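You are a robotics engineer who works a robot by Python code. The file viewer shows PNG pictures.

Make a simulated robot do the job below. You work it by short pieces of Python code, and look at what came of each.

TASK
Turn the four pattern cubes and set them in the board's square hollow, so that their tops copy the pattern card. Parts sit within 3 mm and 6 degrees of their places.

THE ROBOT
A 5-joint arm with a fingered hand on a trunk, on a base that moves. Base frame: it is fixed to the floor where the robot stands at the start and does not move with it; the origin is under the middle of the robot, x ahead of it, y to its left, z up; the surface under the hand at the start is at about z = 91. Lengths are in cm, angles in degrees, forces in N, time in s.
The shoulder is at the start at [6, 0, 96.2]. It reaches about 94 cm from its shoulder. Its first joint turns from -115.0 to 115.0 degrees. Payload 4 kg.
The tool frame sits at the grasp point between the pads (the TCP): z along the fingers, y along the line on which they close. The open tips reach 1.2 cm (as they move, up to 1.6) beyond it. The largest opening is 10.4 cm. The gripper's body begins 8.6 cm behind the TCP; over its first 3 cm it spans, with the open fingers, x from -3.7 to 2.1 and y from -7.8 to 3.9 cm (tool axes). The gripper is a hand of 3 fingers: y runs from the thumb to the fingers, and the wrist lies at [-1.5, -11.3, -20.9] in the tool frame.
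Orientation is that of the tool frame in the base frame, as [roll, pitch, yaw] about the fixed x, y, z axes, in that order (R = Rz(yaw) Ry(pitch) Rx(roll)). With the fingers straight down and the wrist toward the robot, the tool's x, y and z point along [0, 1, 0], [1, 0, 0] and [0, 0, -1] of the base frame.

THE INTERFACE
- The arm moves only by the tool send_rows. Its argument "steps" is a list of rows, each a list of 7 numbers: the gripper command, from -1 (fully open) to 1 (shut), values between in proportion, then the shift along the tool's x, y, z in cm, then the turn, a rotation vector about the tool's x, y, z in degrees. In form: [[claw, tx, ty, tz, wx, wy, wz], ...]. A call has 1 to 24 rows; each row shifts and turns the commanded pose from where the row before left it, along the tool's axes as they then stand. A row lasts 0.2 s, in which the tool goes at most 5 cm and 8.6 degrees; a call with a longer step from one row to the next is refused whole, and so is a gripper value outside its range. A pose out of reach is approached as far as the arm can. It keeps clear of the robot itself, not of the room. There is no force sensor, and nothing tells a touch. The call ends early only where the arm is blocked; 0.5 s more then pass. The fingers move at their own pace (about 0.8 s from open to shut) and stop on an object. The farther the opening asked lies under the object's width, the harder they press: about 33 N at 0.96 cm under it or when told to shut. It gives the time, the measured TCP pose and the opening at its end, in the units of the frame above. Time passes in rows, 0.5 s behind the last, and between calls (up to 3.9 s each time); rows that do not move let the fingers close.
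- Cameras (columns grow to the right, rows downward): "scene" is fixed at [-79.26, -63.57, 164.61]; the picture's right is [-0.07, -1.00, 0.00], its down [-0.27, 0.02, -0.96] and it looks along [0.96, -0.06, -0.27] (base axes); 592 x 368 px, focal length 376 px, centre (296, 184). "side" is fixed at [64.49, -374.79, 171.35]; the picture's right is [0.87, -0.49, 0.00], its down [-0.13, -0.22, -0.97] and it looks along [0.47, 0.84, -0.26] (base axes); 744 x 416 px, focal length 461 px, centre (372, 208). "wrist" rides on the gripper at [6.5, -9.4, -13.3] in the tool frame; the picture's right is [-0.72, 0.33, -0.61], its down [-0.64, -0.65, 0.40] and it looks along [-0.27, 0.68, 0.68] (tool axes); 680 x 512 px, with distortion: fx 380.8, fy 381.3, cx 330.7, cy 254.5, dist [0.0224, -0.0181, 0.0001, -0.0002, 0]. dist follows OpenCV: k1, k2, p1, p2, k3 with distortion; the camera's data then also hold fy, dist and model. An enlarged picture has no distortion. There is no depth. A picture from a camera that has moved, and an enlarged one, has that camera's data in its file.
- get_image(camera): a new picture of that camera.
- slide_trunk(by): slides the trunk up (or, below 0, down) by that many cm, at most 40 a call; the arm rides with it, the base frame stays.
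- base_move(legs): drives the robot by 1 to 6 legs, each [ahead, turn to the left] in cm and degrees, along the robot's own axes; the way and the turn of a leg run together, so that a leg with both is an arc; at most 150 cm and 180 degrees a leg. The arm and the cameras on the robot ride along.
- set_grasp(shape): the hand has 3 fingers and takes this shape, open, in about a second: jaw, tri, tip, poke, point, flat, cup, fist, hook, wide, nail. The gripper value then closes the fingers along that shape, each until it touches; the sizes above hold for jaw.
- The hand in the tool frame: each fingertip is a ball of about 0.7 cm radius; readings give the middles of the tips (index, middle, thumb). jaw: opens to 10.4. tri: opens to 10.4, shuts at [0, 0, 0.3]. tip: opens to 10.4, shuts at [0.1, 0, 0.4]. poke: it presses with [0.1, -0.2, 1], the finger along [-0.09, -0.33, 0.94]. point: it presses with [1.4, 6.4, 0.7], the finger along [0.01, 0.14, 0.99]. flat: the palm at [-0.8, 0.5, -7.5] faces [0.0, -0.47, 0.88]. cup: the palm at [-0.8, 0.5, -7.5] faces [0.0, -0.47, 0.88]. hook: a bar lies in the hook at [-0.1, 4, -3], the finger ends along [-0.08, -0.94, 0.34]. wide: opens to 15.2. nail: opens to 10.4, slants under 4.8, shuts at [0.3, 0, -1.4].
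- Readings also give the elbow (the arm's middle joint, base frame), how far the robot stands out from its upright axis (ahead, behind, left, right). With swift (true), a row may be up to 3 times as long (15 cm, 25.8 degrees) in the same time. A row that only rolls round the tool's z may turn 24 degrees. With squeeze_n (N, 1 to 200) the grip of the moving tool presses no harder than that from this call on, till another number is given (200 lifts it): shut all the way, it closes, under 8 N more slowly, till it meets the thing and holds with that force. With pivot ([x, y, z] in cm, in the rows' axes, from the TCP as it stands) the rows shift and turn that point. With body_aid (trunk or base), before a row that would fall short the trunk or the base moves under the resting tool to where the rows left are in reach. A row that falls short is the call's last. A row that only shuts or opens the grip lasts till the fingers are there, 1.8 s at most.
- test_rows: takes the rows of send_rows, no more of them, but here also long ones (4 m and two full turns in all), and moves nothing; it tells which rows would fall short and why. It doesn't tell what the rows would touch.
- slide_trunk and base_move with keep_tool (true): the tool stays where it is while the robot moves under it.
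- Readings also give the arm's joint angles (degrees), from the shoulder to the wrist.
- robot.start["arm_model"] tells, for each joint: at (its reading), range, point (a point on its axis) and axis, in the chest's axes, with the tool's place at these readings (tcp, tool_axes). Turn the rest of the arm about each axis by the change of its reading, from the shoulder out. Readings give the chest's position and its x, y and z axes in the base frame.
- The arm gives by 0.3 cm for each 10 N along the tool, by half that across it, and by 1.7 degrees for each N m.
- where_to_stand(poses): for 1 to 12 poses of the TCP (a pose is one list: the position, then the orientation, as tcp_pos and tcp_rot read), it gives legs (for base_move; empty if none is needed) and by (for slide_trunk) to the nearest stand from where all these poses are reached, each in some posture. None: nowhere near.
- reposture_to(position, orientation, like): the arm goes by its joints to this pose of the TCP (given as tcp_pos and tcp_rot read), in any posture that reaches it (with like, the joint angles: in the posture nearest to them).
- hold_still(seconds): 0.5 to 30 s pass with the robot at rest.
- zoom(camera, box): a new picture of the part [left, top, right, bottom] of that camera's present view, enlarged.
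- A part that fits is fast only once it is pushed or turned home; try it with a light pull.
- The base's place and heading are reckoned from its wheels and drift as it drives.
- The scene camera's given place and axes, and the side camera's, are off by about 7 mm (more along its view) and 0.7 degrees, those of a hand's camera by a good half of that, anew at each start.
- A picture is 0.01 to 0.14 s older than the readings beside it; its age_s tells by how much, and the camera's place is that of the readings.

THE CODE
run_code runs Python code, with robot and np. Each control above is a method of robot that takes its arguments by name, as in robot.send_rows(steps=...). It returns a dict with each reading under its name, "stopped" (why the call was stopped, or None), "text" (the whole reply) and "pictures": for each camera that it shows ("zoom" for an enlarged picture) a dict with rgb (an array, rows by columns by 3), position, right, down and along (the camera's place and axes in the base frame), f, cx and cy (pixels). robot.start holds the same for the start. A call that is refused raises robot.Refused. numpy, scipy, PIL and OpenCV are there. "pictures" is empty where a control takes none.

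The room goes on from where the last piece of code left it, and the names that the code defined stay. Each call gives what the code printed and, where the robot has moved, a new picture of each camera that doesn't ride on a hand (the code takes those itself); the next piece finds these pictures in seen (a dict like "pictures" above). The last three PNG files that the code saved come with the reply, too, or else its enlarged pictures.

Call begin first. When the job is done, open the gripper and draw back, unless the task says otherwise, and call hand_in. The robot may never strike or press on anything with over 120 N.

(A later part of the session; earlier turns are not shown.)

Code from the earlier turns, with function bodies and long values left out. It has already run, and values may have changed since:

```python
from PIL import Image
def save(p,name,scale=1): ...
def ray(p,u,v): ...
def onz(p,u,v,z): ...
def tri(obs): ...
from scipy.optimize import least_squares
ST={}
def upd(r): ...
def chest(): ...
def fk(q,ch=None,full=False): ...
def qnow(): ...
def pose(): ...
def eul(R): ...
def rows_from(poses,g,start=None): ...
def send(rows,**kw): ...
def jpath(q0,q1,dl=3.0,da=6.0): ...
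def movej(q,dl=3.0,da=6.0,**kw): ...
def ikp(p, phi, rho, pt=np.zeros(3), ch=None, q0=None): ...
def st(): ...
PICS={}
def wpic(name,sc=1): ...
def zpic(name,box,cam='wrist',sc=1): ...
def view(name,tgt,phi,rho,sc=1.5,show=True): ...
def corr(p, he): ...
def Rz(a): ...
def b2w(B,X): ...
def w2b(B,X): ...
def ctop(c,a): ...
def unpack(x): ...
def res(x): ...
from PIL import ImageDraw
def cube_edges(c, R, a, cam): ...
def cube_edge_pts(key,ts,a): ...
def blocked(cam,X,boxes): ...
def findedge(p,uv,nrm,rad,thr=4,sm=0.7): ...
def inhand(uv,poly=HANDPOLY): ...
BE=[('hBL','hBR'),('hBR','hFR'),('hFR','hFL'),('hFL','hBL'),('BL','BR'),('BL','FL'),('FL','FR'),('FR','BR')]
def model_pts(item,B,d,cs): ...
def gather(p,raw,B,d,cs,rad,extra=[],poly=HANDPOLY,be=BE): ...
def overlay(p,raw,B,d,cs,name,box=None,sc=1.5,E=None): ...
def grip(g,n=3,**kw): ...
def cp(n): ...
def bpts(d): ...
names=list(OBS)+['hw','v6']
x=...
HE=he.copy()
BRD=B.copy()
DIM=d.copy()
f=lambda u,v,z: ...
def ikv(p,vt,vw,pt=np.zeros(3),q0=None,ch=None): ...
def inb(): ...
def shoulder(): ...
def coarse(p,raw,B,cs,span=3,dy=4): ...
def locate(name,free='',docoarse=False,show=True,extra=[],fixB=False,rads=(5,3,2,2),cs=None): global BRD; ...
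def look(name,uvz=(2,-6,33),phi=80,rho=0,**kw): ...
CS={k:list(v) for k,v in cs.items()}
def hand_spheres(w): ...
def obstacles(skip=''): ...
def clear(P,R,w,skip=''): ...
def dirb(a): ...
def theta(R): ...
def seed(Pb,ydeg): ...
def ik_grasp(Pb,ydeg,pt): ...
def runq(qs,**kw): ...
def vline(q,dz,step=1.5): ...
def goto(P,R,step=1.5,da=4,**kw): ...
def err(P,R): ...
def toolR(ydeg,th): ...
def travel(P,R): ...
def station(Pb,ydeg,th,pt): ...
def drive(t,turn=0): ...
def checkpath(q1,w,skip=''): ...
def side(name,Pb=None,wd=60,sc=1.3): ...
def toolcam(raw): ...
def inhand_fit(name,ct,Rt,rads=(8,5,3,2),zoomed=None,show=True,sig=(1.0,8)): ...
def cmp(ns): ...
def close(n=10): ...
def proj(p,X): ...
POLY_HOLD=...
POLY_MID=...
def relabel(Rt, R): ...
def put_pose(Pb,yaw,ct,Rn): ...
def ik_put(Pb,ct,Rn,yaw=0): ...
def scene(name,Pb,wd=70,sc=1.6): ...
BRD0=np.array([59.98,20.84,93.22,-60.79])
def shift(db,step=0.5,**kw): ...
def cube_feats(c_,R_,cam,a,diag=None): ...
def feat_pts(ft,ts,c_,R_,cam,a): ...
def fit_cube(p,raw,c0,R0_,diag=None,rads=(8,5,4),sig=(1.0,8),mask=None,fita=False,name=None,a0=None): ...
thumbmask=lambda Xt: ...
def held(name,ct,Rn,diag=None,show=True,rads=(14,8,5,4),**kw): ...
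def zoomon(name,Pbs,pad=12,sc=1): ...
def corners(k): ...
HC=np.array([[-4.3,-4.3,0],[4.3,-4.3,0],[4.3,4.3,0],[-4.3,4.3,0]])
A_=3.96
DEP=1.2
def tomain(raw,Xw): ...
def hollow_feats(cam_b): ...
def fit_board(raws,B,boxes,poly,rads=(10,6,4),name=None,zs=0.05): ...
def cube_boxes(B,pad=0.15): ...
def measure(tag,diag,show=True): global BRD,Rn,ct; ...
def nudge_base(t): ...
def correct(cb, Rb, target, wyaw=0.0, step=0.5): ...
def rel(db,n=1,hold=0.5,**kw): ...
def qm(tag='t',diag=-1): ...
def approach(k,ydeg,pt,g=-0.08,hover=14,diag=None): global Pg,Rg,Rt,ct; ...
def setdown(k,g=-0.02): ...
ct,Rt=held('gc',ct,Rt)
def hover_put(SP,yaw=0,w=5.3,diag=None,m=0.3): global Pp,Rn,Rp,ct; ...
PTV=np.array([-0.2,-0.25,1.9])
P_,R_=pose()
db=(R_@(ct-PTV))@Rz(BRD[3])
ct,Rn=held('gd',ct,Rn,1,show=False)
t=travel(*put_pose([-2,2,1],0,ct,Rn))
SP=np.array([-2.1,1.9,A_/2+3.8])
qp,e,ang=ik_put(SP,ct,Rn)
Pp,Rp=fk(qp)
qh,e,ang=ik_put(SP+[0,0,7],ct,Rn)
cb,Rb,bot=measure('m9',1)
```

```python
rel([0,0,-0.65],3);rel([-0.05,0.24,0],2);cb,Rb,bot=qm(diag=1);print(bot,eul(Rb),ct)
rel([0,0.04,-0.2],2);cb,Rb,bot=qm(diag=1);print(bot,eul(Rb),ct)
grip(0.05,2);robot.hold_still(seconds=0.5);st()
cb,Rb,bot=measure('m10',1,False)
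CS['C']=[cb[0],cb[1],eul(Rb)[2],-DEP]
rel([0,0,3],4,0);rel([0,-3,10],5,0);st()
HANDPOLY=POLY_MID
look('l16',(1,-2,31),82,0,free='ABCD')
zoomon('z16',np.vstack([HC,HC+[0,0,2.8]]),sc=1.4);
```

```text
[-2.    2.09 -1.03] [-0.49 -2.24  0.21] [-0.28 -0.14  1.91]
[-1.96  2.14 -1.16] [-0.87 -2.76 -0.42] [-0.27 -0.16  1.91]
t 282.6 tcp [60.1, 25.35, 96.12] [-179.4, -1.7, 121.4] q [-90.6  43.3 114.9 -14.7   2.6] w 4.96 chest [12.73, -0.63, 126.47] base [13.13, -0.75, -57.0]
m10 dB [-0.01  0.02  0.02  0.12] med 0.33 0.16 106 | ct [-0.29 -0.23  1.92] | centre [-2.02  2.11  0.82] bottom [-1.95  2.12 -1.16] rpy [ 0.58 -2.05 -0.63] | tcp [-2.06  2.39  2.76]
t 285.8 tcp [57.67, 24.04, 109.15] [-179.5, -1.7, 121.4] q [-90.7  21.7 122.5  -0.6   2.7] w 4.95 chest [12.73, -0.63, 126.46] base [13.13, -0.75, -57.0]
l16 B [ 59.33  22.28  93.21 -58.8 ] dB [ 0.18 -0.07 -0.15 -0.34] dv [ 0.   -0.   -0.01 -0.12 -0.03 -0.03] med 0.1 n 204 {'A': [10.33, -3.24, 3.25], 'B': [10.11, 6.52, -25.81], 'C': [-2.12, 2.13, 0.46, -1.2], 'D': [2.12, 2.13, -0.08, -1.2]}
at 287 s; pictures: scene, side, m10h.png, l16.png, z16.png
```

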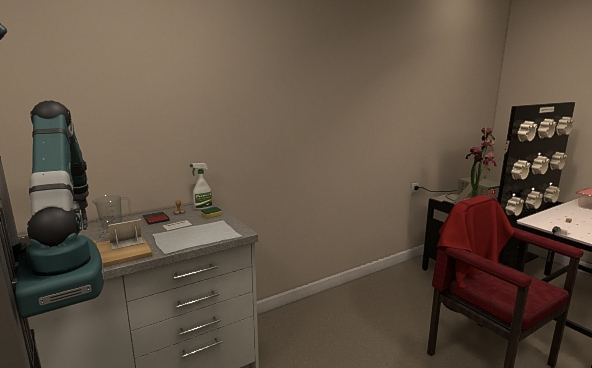

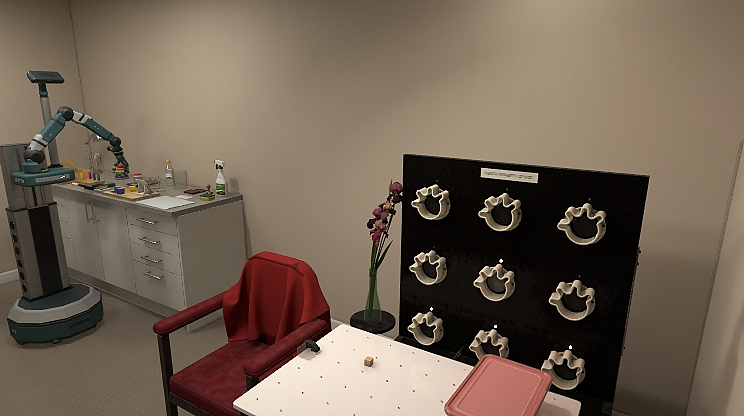

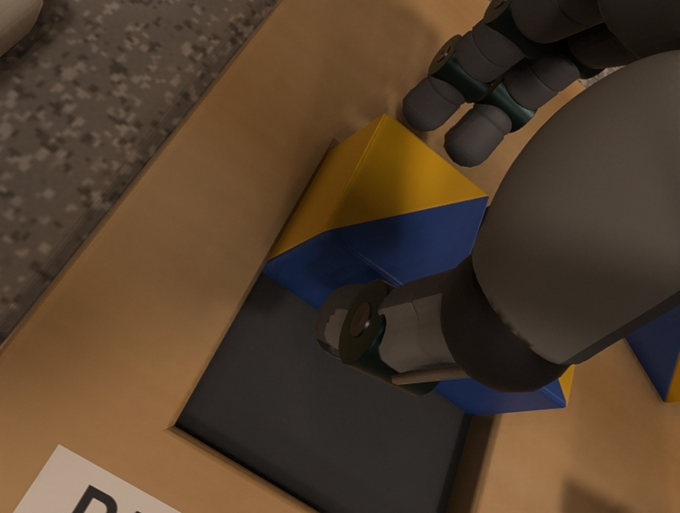

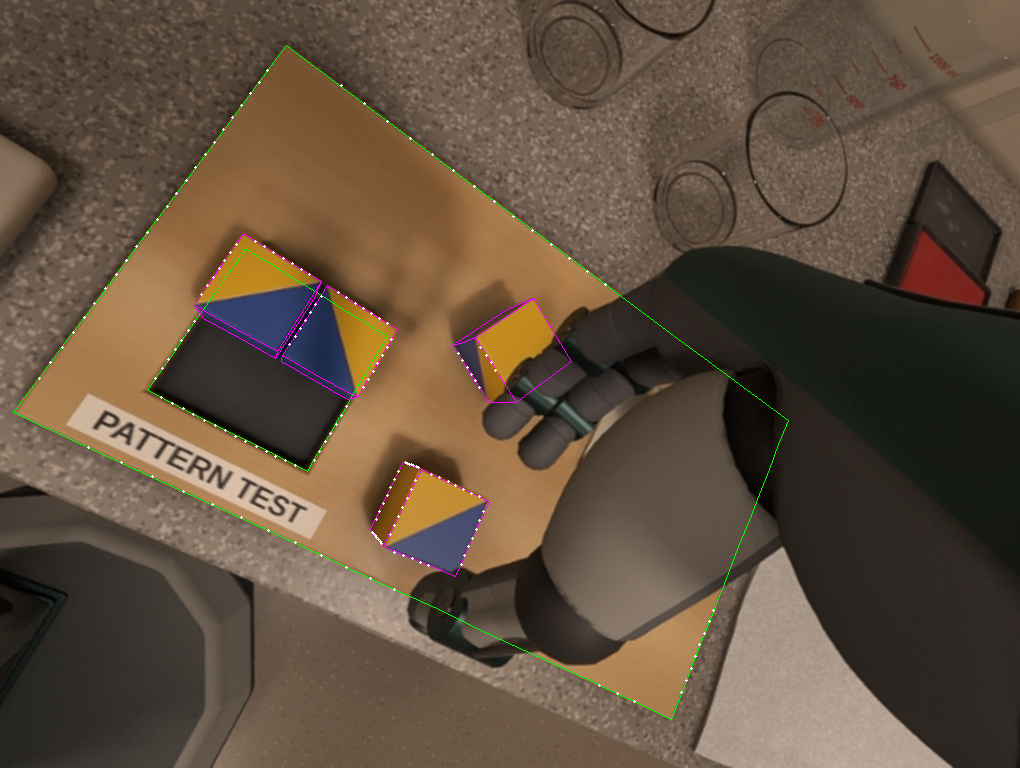

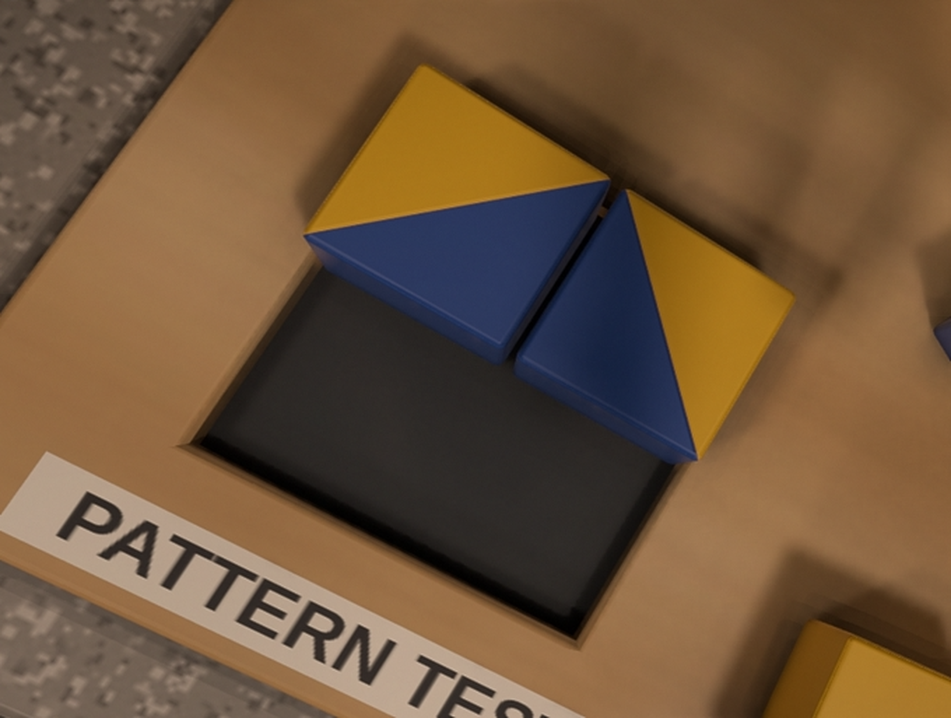

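```python
CS['B']=[10.08,6.54,-26.9];CS['A'][2]=4.5
q,e=ikp(b2w(BRD,[2,-7,20]),65,0);movej(q)
PTV=np.array([-0.2,-0.2,1.97])
c=CS['A'];t=station([c[0],c[1],A_/2],90+c[2],0,PTV);print(t)
drive(t[0])
look('l17',(6,-7,32),78,0,docoarse=True,free='A',show=False);inb()
c=CS['A'];t=station([c[0],c[1],A_/2],90+c[2],0,PTV);print(t)
if abs(t[0])>1.2:
    drive(t[0]);wpic('l17');locate('l17',docoarse=True,show=False)
approach('A',94.5,PTV,g=-0.02,hover=12,diag=1);Rn=Rt
P_,R_=pose();db=(R_@(ct-PTV))@Rz(BRD[3]);print(db);rel(db,1)
ct,Rn=held('ga',PTV,Rn,1,show=False)
close(10);ct,Rn=held('gb',ct,Rn,1,show=False)
rel([0,0,1],4,2);ct,Rn=held('gc',ct,Rn,1);st()
_=side('sd',wd=24)
```

```text
(np.float64(13.821949024876012), np.float64(36.830267953433406))
base in board [  9.27 -51.25] heading 1.5 shoulder [ 15.33 -51.04  33.26] tcp [15.91 -6.69 20.09]
l17 B [ 59.23  22.37  93.26 -58.68] dB [-0.1   0.1   0.04  0.12] dv [-0.01  0.    0.03 -0.02  0.01 -0.01] med 0.12 n 214 {'A': [10.34, -3.23, 3.91]}
base in board [  9.3  -51.23] heading 1.38 shoulder [ 15.41 -51.01  33.21] tcp [12.5  -3.69 15.98]
(np.float64(-0.4866544277799564), np.float64(36.85275915188352))
grasp [-92.92  37.48 126.79 -21.25  -0.01] 0.0 theta -0.0 {'B': (1.35, 'middle'), 'board': (2.8, 'index')}
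hover [-92.92  18.22 128.33  -3.53  -0.01] 0.0 {}
(array([-0.14, -0.3 , -0.14]), array([-0.22,  0.2 , -0.02]))
(array([0.08, 0.13, 0.  ]), array([-0.21,  0.1 , -0.02]))
ga in tool [-0.25 -0.17  2.03] turn [-0.08 -0.06 -0.36] | board [10.46 -3.07  1.92] [ 0.09 -0.05  4.27] med 0.11 113
[ 0.05  0.04 -0.06]
ga in tool [-0.24 -0.18  1.92] turn [ 0.02 -0.   -0.01] | board [10.27 -3.14  2.01] [ 0.07 -0.05  4.18] med 0.1 113
closed 3.48 3.39 [[0.61, 2.28, 0.42], [-1.08, 2.36, 0.41], [-0.01, -2.68, 0.39]]
gb in tool [-0.23 -0.23  1.89] turn [ 0.4  -0.06 -0.51] | board [10.27 -3.18  2.03] [-0.33 -0.11  4.79] med 0.11 114
gc in tool [-0.24 -0.24  1.93] turn [-0.45  0.18  0.79] | board [10.46 -3.27  2.99] [0.11 0.06 3.9 ] med 0.14 115
t 304.5 tcp [61.93, 12.07, 98.17] [-179.8, -0.1, 125.7] q [-92.9  35.5 127.  -19.3   0.1] w 3.24 chest [20.48, -12.2, 126.58] base [20.29, -12.2, -57.3]
at 305 s; pictures: scene, side, gb.png, gc.png, sd.png
```

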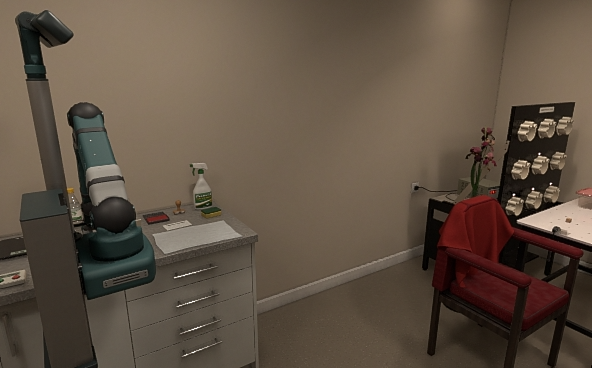

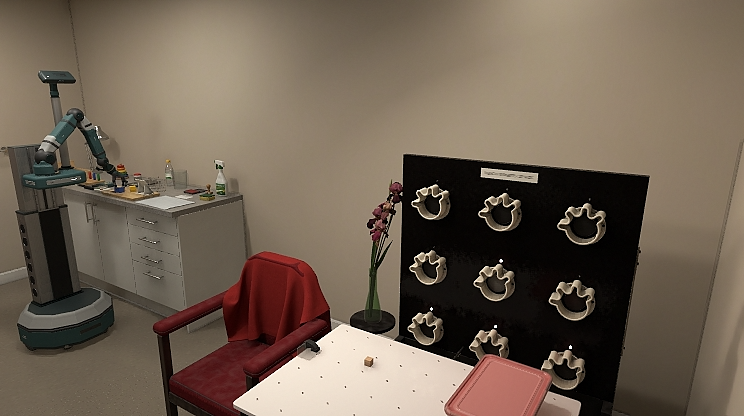

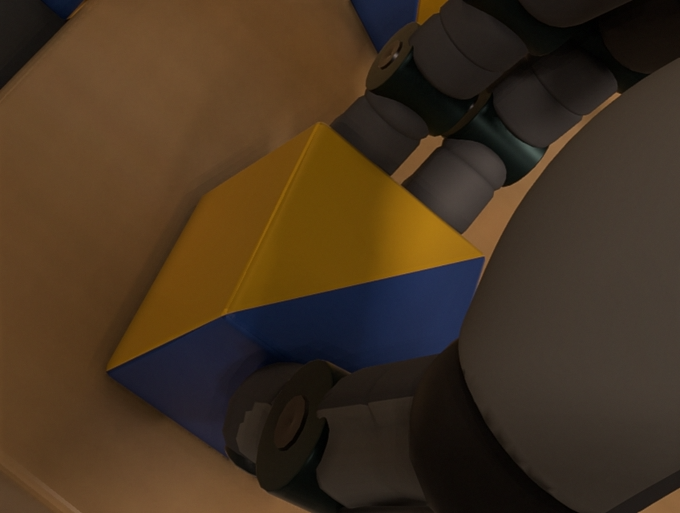

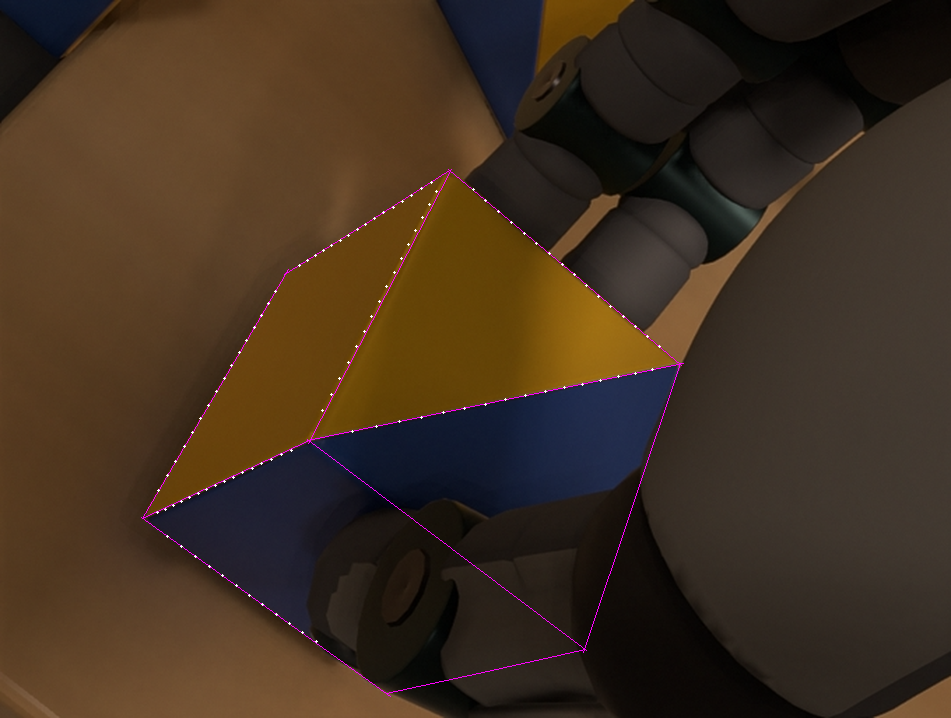

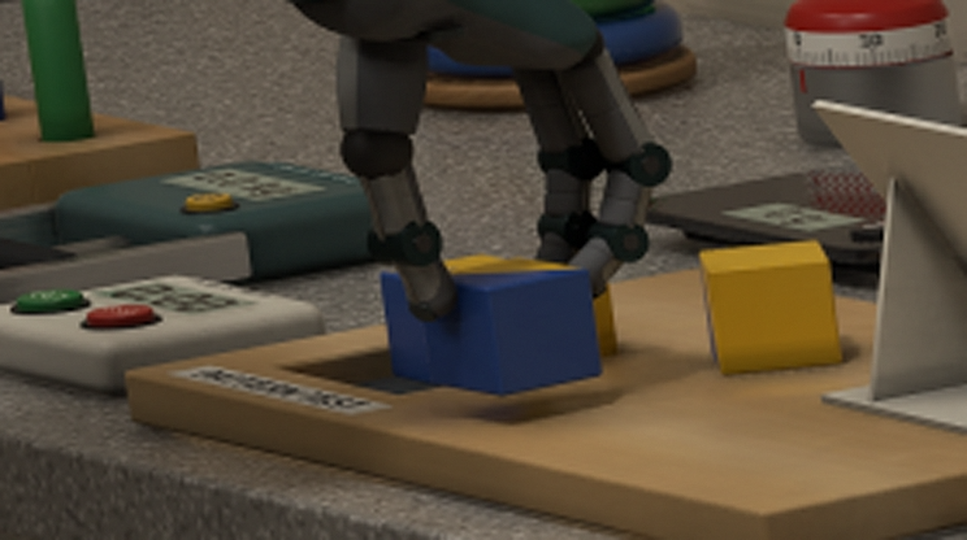

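```python
CS.pop('A')
def to_cell(u,v,diag,tag):
    global ct,Rn,HANDPOLY,cb,Rb,bot
    t=travel(*put_pose([u,v,1],0,ct,Rn));print(t)
    drive(t[0]);HANDPOLY=POLY_HOLD
    look(tag,(u-2,-6,31),72,0,docoarse=True,show=False);inb()
    ct,Rn=held('gd',ct,Rn,diag,show=False)
    for i in range(2):
        t=travel(*put_pose([u,v,1],0,ct,Rn));print(t)
        if abs(t[0])<0.6:break
        drive(t[0]);wpic(tag);locate(tag,docoarse=True,show=False)
    SP=np.array([u,v,A_/2+4.0])
    qp,e,ang=ik_put(SP,ct,Rn);Pp,Rp=fk(qp);print(qp,e,ang,clear(Pp,Rp,4))
    qh,e,ang=ik_put(SP+[0,0,7],ct,Rn);print(checkpath(qh,4));movej(qh)
    goto(Pp,Rp,step=1);upd(robot.hold_still(seconds=0.5));print(err(Pp,Rp))
    cb,Rb,bot=measure(tag+'m',diag,False)
rel([0,-1,14],10,0);st()
to_cell(2.05,-2.5,1,'l18')
rel([2.05-bot[0],-2.5-bot[1],0],1);cb,Rb,bot=qm(diag=1);print(bot,eul(Rb))
assert bot[1]<-2.2
rel([0,0,1.0-bot[2]],6);cb,Rb,bot=measure('m11',1)
_=side('sd',[2,0,3],24)
```

```text
t 306.9 tcp [61.11, 11.5, 112.01] [-179.8, 0.0, 125.7] q [-92.8  12.9 129.2   1.1   0. ] w 3.24 chest [20.47, -12.21, 126.58] base [20.29, -12.2, -57.3]
(np.float64(-11.614863013907936), np.float64(37.772402503604454))
base in board [ -2.11 -51.51] heading 1.88 shoulder [  3.75 -51.16  33.15] tcp [-1.47 -4.21 18.8 ]
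l18 B [ 59.04  22.7   93.24 -58.54] dB [-0.19  0.33 -0.02  0.14] dv [-0.01  0.    0.01 -0.02  0.01 -0.01] med 0.11 n 174 {}
base in board [ -1.84 -51.51] heading 1.74 shoulder [  4.12 -51.24  33.32] tcp [ 7.4  -2.32 15.37]
gd in tool [-0.26 -0.21  1.97] turn [-0.01  0.06 -0.14] | board [ 7.57 -3.18 13.58] [-18.68  -0.08  -5.8 ] med 0.11 117
(np.float64(-0.5491254877472717), np.float64(37.75995810118494))
[-89.32  31.41 126.31 -14.39  -0.03] 5.364637304009916e-14 [0.   0.   0.64] {}
{}
(array([ 0.16,  0.16, -0.14]), array([-0.08, -0.27,  0.15]))
l18m dB [ 0.28 -0.06 -0.5  -0.22] med 0.12 0.17 95 | ct [-0.24 -0.23  1.94] | centre [ 1.86 -2.59  6.44] bottom [ 1.86 -2.6   4.46] rpy [-0.23  0.04  0.96] | tcp [ 1.76 -2.33  8.32]
[ 1.96 -2.41  4.01] [-0.21 -0.09  0.79]
m11 dB [-0.03 -0.01  0.01 -0.01] med 0.07 0.06 88 | ct [-0.24 -0.23  1.94] | centre [ 1.9  -2.49  2.99] bottom [ 1.9  -2.49  1.01] rpy [-0.19 -0.03  0.79] | tcp [ 1.72 -2.22  4.91]
at 317 s; pictures: scene, side, m11c.png, m11h.png, sd.png
```

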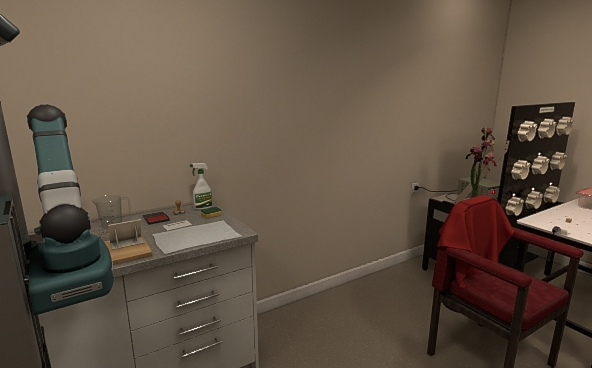

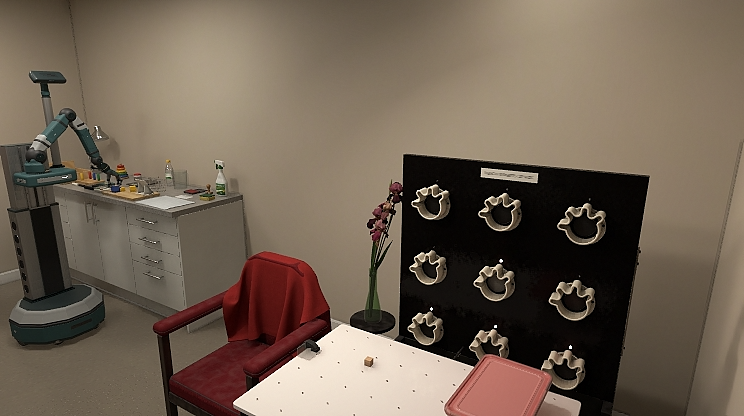

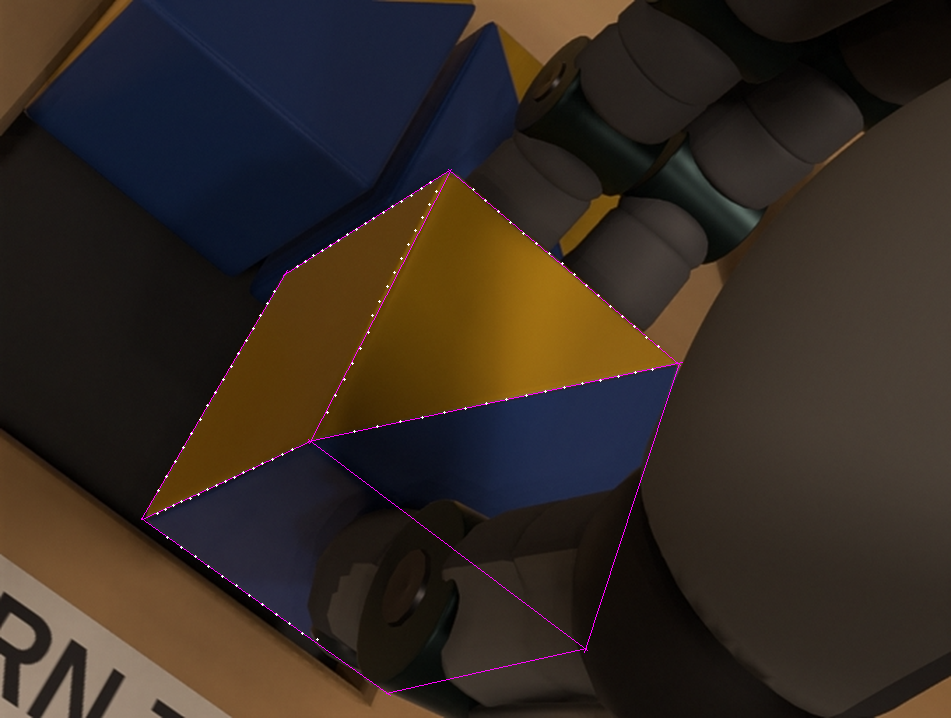

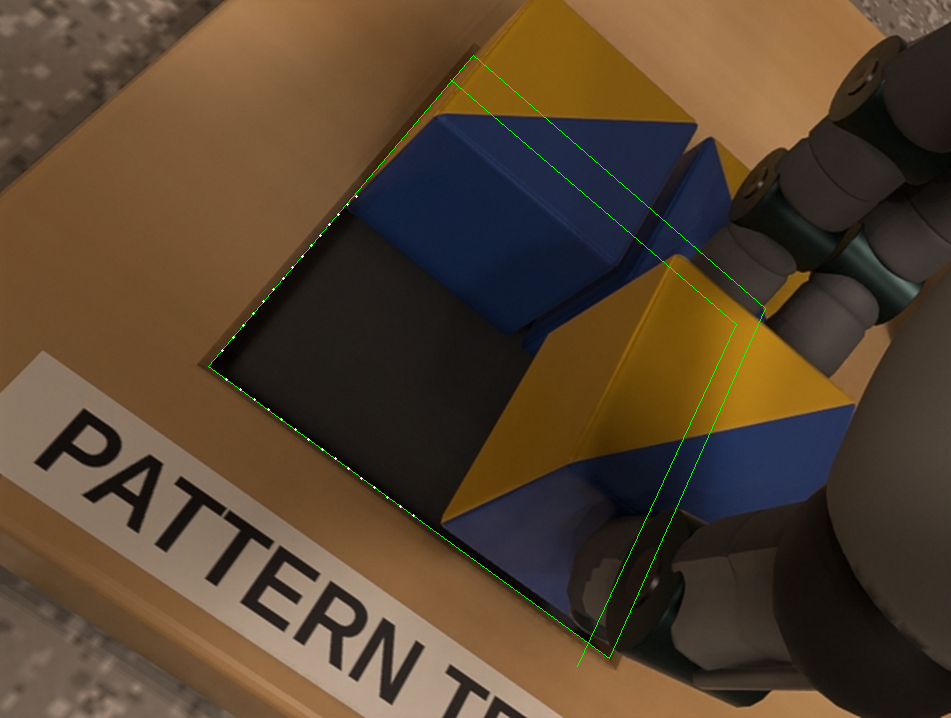

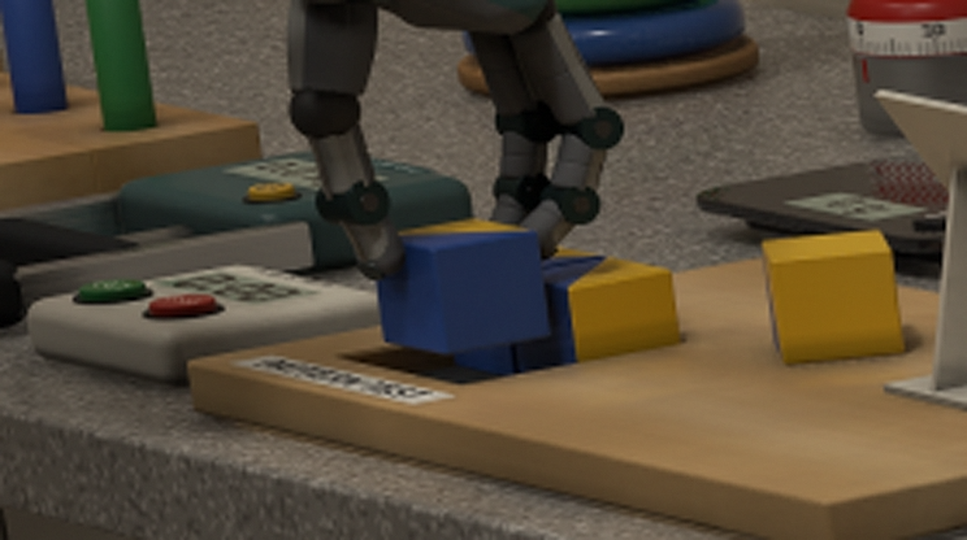

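```python
# label corners from earlier wide views (station 1)
out=[]
for n,pts in dict(v3=[(318,505),(493,385),(507,405),(334,527)],v1=[(46,406),(287,467),(278,494),(36,435)],v4=[(254,22),(255,247),(223,248),(221,16)]).items():
    i=names.index(n);p=corr(PICS[n],HE+x[28:].reshape(-1,6)[i]) if len(x)>28 else cp(n)
    out.append([w2b(BRD0,onz(p,(u+.5)/1.5-.5,(v+.5)/1.5-.5,93.24))[:2] for u,v in pts]);print(n,np.array(out[-1]).ravel())
LAB=np.array([-5.9,6.0,-7.05,-5.3])
def label_feats(L):
    u0,u1,v0,v1=L;z=0.02
    return [((np.array(a),np.array(b)),0.7) for a,b in[([u0,v1,z],[u1,v1,z]),([u0,v0,z],[u1,v0,z]),([u0,v0,z],[u0,v1,z]),([u1,v0,z],[u1,v1,z])]]
LAB=np.array([np.mean([[o[0][0],o[3][0]] for o in out]),np.mean([[o[1][0],o[2][0]] for o in out[:2]]),np.mean([[o[2][1],o[3][1]] for o in out]),np.mean([[o[0][1],o[1][1]] for o in out])]);print(LAB)
# refine the label against the hollow in the sharp empty-hollow pictures
for n,B in[('v6z',BRD0),('m1h',np.array([59.67,22.18,93.18,-59.56])),('m2h',np.array([59.57,22.06,93.29,-59.43])),('m5h',np.array([59.65,22.08,93.28,-59.47]))]:
    raw=PICS[n];B_,dv,m,nn=fit_board([raw],B,[],POLY_HOLD);p=corr(raw,HE+dv);res_=[]
    for (a,b),w in label_feats(LAB):
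        Pb=a+(b-a)*np.linspace(0.1,0.9,30)[:,None];uv=proj(p,b2w(B_,Pb));t=np.gradient(uv,axis=0);t/=np.linalg.norm(t,axis=1)[:,None];nr=np.stack([-t[:,1],t[:,0]],1)
        e,ok=findedge(raw,uv,nr,5,thr=2.5,sm=1.0);ax=int(abs((b-a)[0])>abs((b-a)[1]))
        res_.append(np.median([w2b(B_,onz(p,*ee,B_[2]+0.02))[ax] for ee in e[ok]]) if ok.sum()>4 else np.nan)
    print(n,B_-B,m,nn,'v1,v0,u0,u1',np.array(res_))
```

```text
v3 [-6.01 -5.46  5.98 -5.59  6.04 -7.09 -6.03 -7.  ]
v1 [-6.   -5.44  6.02 -5.38  6.04 -6.97 -5.95 -6.95]
v4 [-6.04 -5.39  5.85 -5.36  6.04 -6.96 -6.03 -6.99]
[-6.01  6.02 -7.   -5.43]
v6z [0.32 0.02 0.34 0.31] 0.14 189 v1,v0,u0,u1 [-5.38   nan   nan   nan]
m1h [ 0.09 -0.06  0.12 -0.02] 0.09 190 v1,v0,u0,u1 [-5.38 -6.98   nan   nan]
m2h [-0.   -0.    0.01  0.  ] 0.09 122 v1,v0,u0,u1 [-5.38   nan   nan   nan]
m5h [ 0.01  0.    0.   -0.01] 0.09 114 v1,v0,u0,u1 [-5.38 -6.98   nan   nan]
at 317 s; pictures: none, as the robot has not moved
```

```python
LAB=np.array([-6.01,6.02,-6.98,-5.38])
CS['C']=[-2.12,2.13,0.1,-DEP];CS['D']=[2.13,2.13,0,-DEP];DIAG={'C':1,'D':-1,'A':1,'B':1}
def fit_board(raws,B,boxes,poly,rads=(12,6,4),name=None,zs=0.07):
    x=np.zeros(10);B=np.array(B,float);B[2]=93.27
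    keys=list(CS)
    for rad in rads:
        E=[];Fs=[]
        for raw in raws:
            p=corr(raw,HE+x[4:]);Bx=B+x[:4];cam=p['position'];zf=raw['f']/380;cbm=w2b(Bx,cam)
            if zf<1.2:
                bp=bpts(DIM);F=[((np.array(bp[a]),np.array(bp[b])),0.3,None) for a,b in BE[4:]]+[(s_,0.5,None) for s_,w in label_feats(LAB)]
            else:
                F=[(s_,w,None) for s_,w in hollow_feats(cbm)+label_feats(LAB)]
                for k,c in CS.items():
                    if len(c)>3:
                        cc=np.array([c[0],c[1],c[3]+A_/2]);Rc=Rz(c[2])
                        for ft in cube_feats(cc,Rc,cbm,A_,DIAG[k]):
                            if ft[0]=='d' or (ft[0]=='s' and ft[1][0]!=2 and ft[1][4]==1):
                                a,b=feat_pts(ft,[0.08,0.92],cc,Rc,cbm,A_);F.append(((a,b),0.5,k))
                Fs=F
            for (a,b),w,own in F:
                Pb=a+(b-a)*np.linspace(0.04,0.96,30 if np.linalg.norm(b-a)>5 else 14)[:,None];Xw=b2w(Bx,Pb)
                k=(Xw-cam)@p['along']>1.5
                if k.sum()<4:continue
                Pb=Pb[k];Xw=Xw[k]
                uv=proj(p,Xw);t=np.gradient(uv,axis=0);t/=np.linalg.norm(t,axis=1)[:,None];n=np.stack([-t[:,1],t[:,0]],1)
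                e,ok=findedge(raw,uv,n,rad if zf>1.2 else max(2,rad/2),thr=2.5,sm=1.0)
                bx=[b_ for i,b_ in enumerate(boxes) if not(own is not None and i==keys.index(own))]
                ok&=~blocked(cam,Xw,bx)&~inhand(tomain(raw,Xw),poly)
                if ok.sum()>=3:E.append((raw,Pb[ok],e[ok],n[ok],w))
        def f(x):
            o=[((proj(corr(raw,HE+x[4:]),b2w(B+x[:4],Pb))-e)*n).sum(1)*w/0.8 for raw,Pb,e,n,w in E]
            return np.r_[np.concatenate(o),x[:4]/[1,1,zs,2],x[4:]/[.01,.01,.01,.08,.08,.08]]
        r=least_squares(f,x,loss='soft_l1' if rad==rads[0] else 'cauchy');x=r.x
    if name:
        raw=raws[0];p=corr(raw,HE+x[4:]);sc=1.4;im=Image.fromarray(raw['rgb']);im=im.resize((int(im.width*sc),int(im.height*sc)),Image.LANCZOS);dr=ImageDraw.Draw(im)
        g=lambda uv:[((u+0.5)*sc,(v+0.5)*sc) for u,v in uv]
        for (a,b),w,o in Fs:dr.line(g(proj(p,b2w(B+x[:4],[a,b]))),fill=(0,255,0))
        for rw,Pb,e,n,w in E:
            if rw is raw:
                for u,v in g(e):dr.ellipse([u-1,v-1,u+1,v+1],fill=(255,255,255))
        im.save(name+'.png')
    return B+x[:4],x[4:],round(float(np.median(np.abs(r.fun))*0.8),2),len(r.fun)
cb,Rb,bot=measure('m12',1);print(BRD)
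cb,Rb,bot=measure('m12',1);print(BRD)
```

```text
m12 dB [ 0.   -0.02 -0.01  0.02] med 0.07 0.06 263 | ct [-0.24 -0.23  1.94] | centre [ 1.9  -2.49  3.  ] bottom [ 1.9  -2.49  1.02] rpy [-0.19 -0.11  0.78] | tcp [ 1.7  -2.21  4.93]
[ 59.18  22.46  93.25 -58.62]
m12 dB [0. 0. 0. 0.] med 0.07 0.07 263 | ct [-0.24 -0.23  1.94] | centre [ 1.9  -2.49  3.  ] bottom [ 1.9  -2.49  1.02] rpy [-0.21 -0.09  0.78] | tcp [ 1.71 -2.21  4.92]
[ 59.18  22.46  93.26 -58.62]
at 317 s; pictures: m12c.png, m12h.png
```

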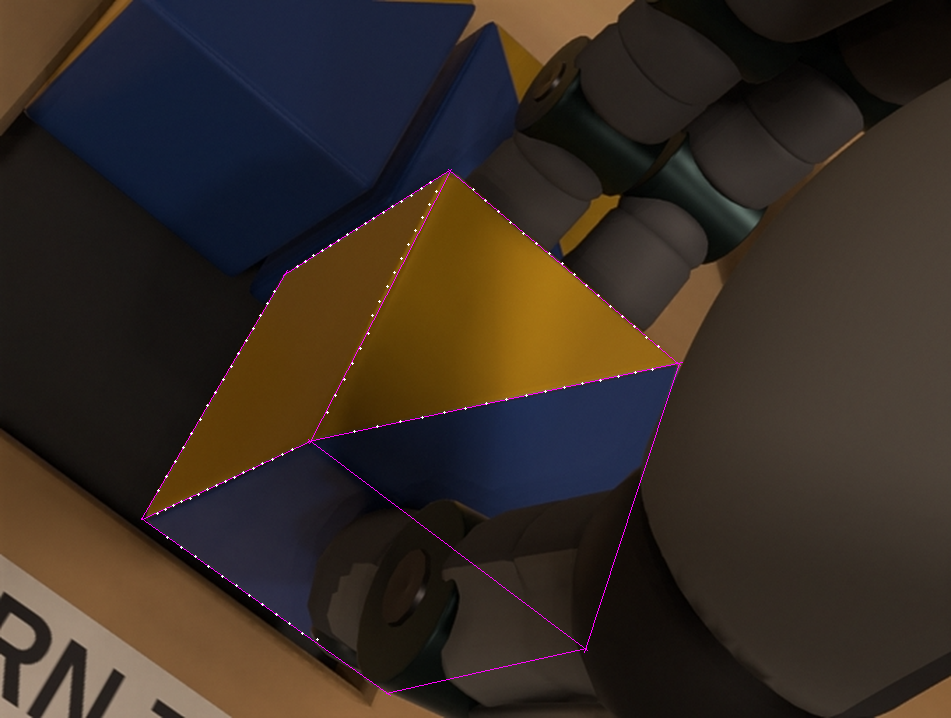

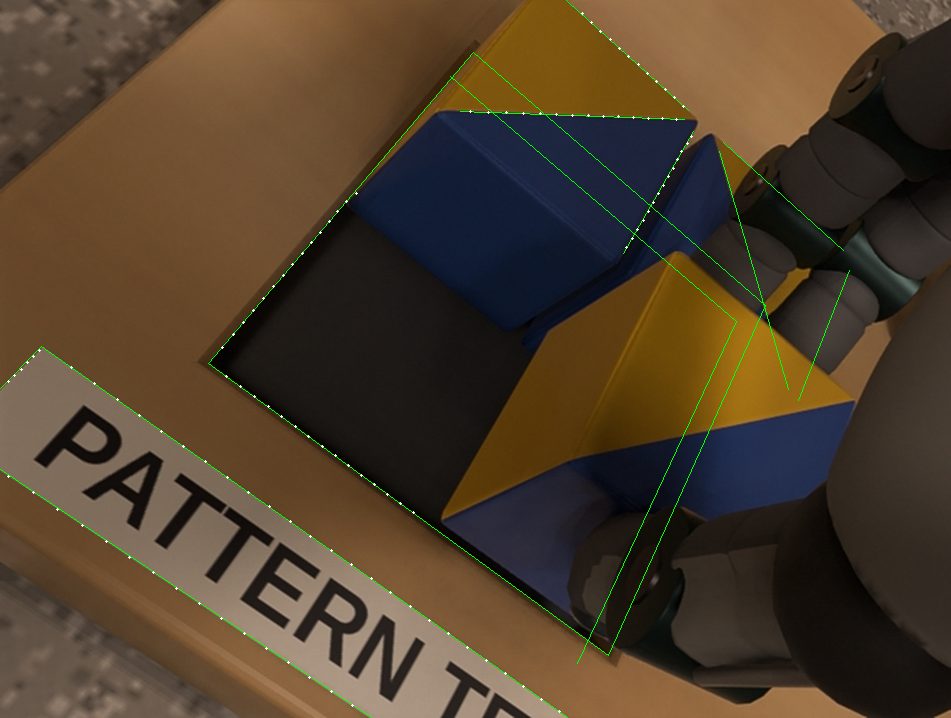

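```python
def center(u,v,z,diag,tol=0.05,n=3):
    global cb,Rb,bot
    for i in range(n):
        d_=np.array([u,v,z])-bot
        if np.abs(d_[:2]).max()<tol and abs(d_[2])<0.08:break
        d_[np.abs(d_)<0.03]=0
        rel(d_,max(1,int(np.ceil(np.linalg.norm(d_)/0.25))));cb,Rb,bot=qm(diag=diag);print(bot,eul(Rb),ct,ST['fingertips'][:2])
center(2.05,-1.98,0.8,1)
center(2.05,-1.98,0.25,1)
_=side('sd',[2,0,3],20)
cb,Rb,bot=measure('m13',1,False)
```

```text
[ 2.03 -1.9   0.89] [-0.3  -0.23  0.69] [-0.24 -0.23  1.94] [[0.61, 2.28, 0.42], [-1.09, 2.3, 0.36]]
[ 2.06 -2.01  0.75] [-0.25 -0.17  0.71] [-0.24 -0.23  1.94] [[0.61, 2.28, 0.42], [-1.09, 2.3, 0.36]]
[ 2.   -2.4   0.68] [ 1.37 -1.85  0.58] [-0.24 -0.23  1.94] [[0.61, 2.28, 0.42], [-1.09, 2.3, 0.36]]
[ 0.82 -2.85 -0.32] [-0.18 -0.57  0.51] [-0.23 -0.38  1.9 ] [[0.54, 2.22, 0.44], [-1.1, 2.18, 0.39]]
[ 1.76 -2.61  1.11] [ 1.83  7.16 -0.63] [ 0.1  -0.56  1.7 ] [[0.62, 2.08, 0.4], [-1.09, 1.99, 0.27]]
m13 dB [ 0.01  0.14 -0.42  0.48] med 0.1 0.3 54 | ct [ 0.1  -0.52  1.82] | centre [ 2.62 -3.5   3.15] bottom [ 2.41 -3.49  1.18] rpy [ 0.15  5.99 -3.21] | tcp [ 2.77 -2.9   4.86]
at 324 s; pictures: scene, side, sd.png, m13c.png, m13h.png
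```

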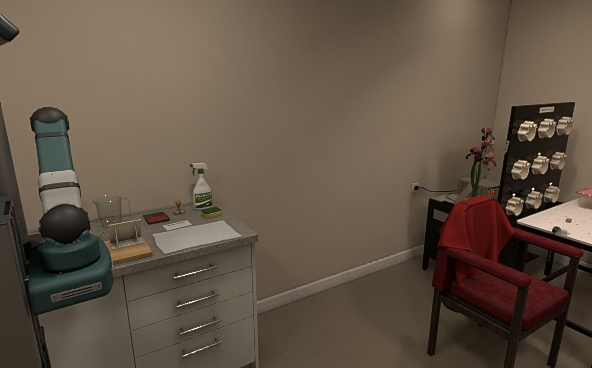

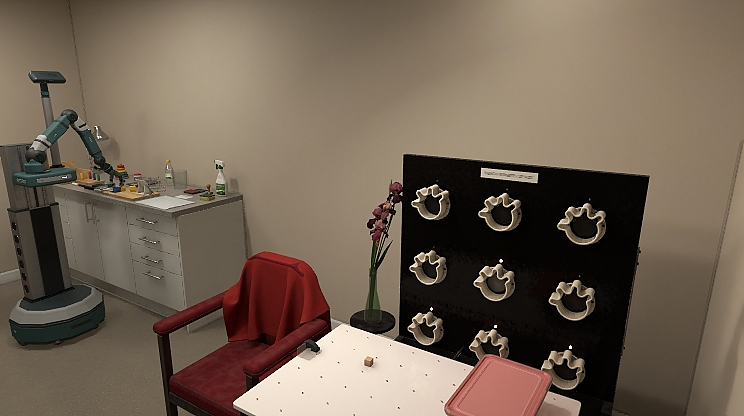

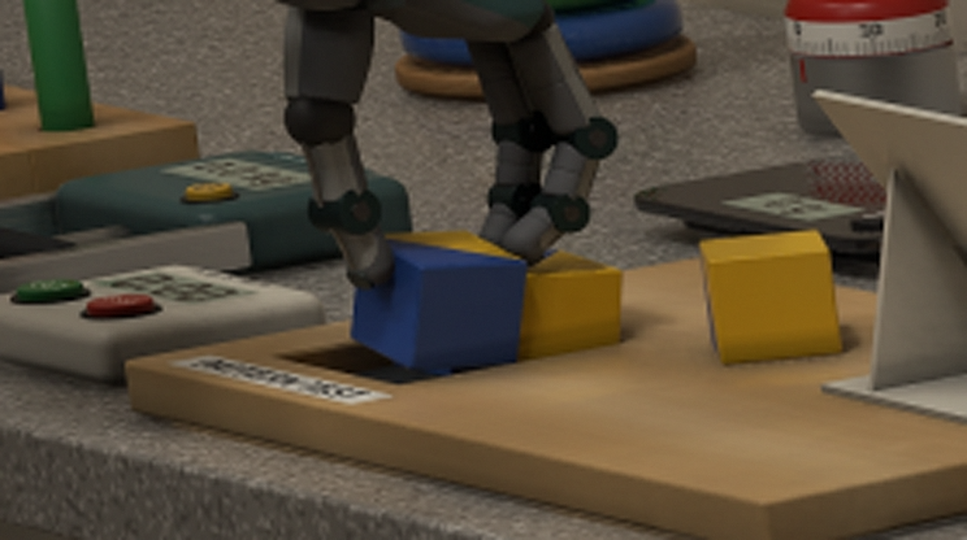

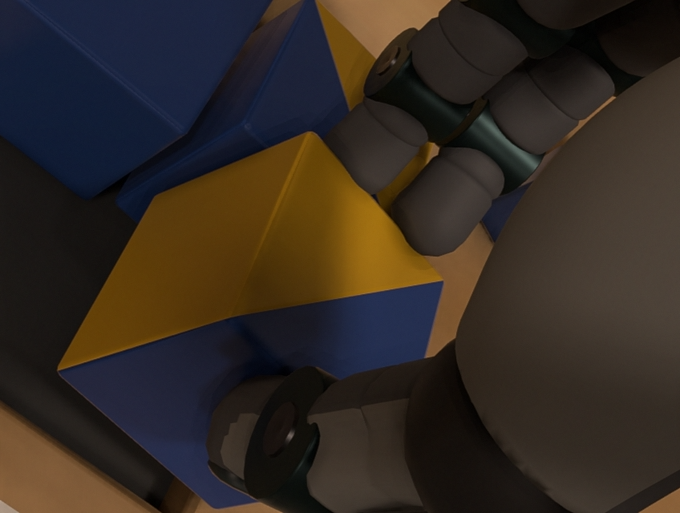

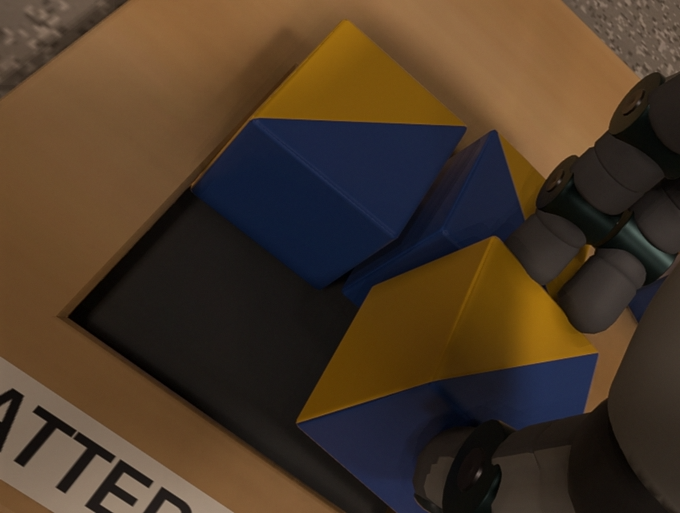

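```python
st();print(ST['fingertips'])
B_good=np.array([59.18,22.46,93.26,-58.62]);BRD=B_good.copy()
print('tcp in old board frame',w2b(BRD,ST['tcp_pos']))
wpic('e0',1.5)
rel([0,-1.2,0],5);st();print('tcp',w2b(BRD,ST['tcp_pos']),ST['fingertips'])
wpic('e1',1.5);_=side('sd',[2,0,3],24)
```

```text
t 324.2 tcp [60.09, 19.41, 97.71] [-179.2, 0.9, 122.1] q [-87.7  38.1 121.8 -16.2  -1.5] w 3.42 chest [14.06, -2.63, 126.46] base [14.14, -2.61, -56.8]
[[0.62, 2.08, 0.4], [-1.09, 1.99, 0.27], [0.15, -2.94, 0.29]]
tcp in old board frame [ 3.08 -0.81  4.45]
t 326.1 tcp [59.33, 19.05, 97.47] [-179.8, 0.9, 122.2] q [-87.8  37.7 123.9 -18.5  -1.6] w 3.31 chest [14.27, -2.56, 126.53] base [14.14, -2.61, -56.8]
tcp [ 2.99 -1.65  4.21] [[0.58, 2.36, 0.42], [-1.15, 2.21, 0.29], [0.0, -2.63, 0.32]]
at 326 s; pictures: scene, side, e0.png, e1.png, sd.png
```

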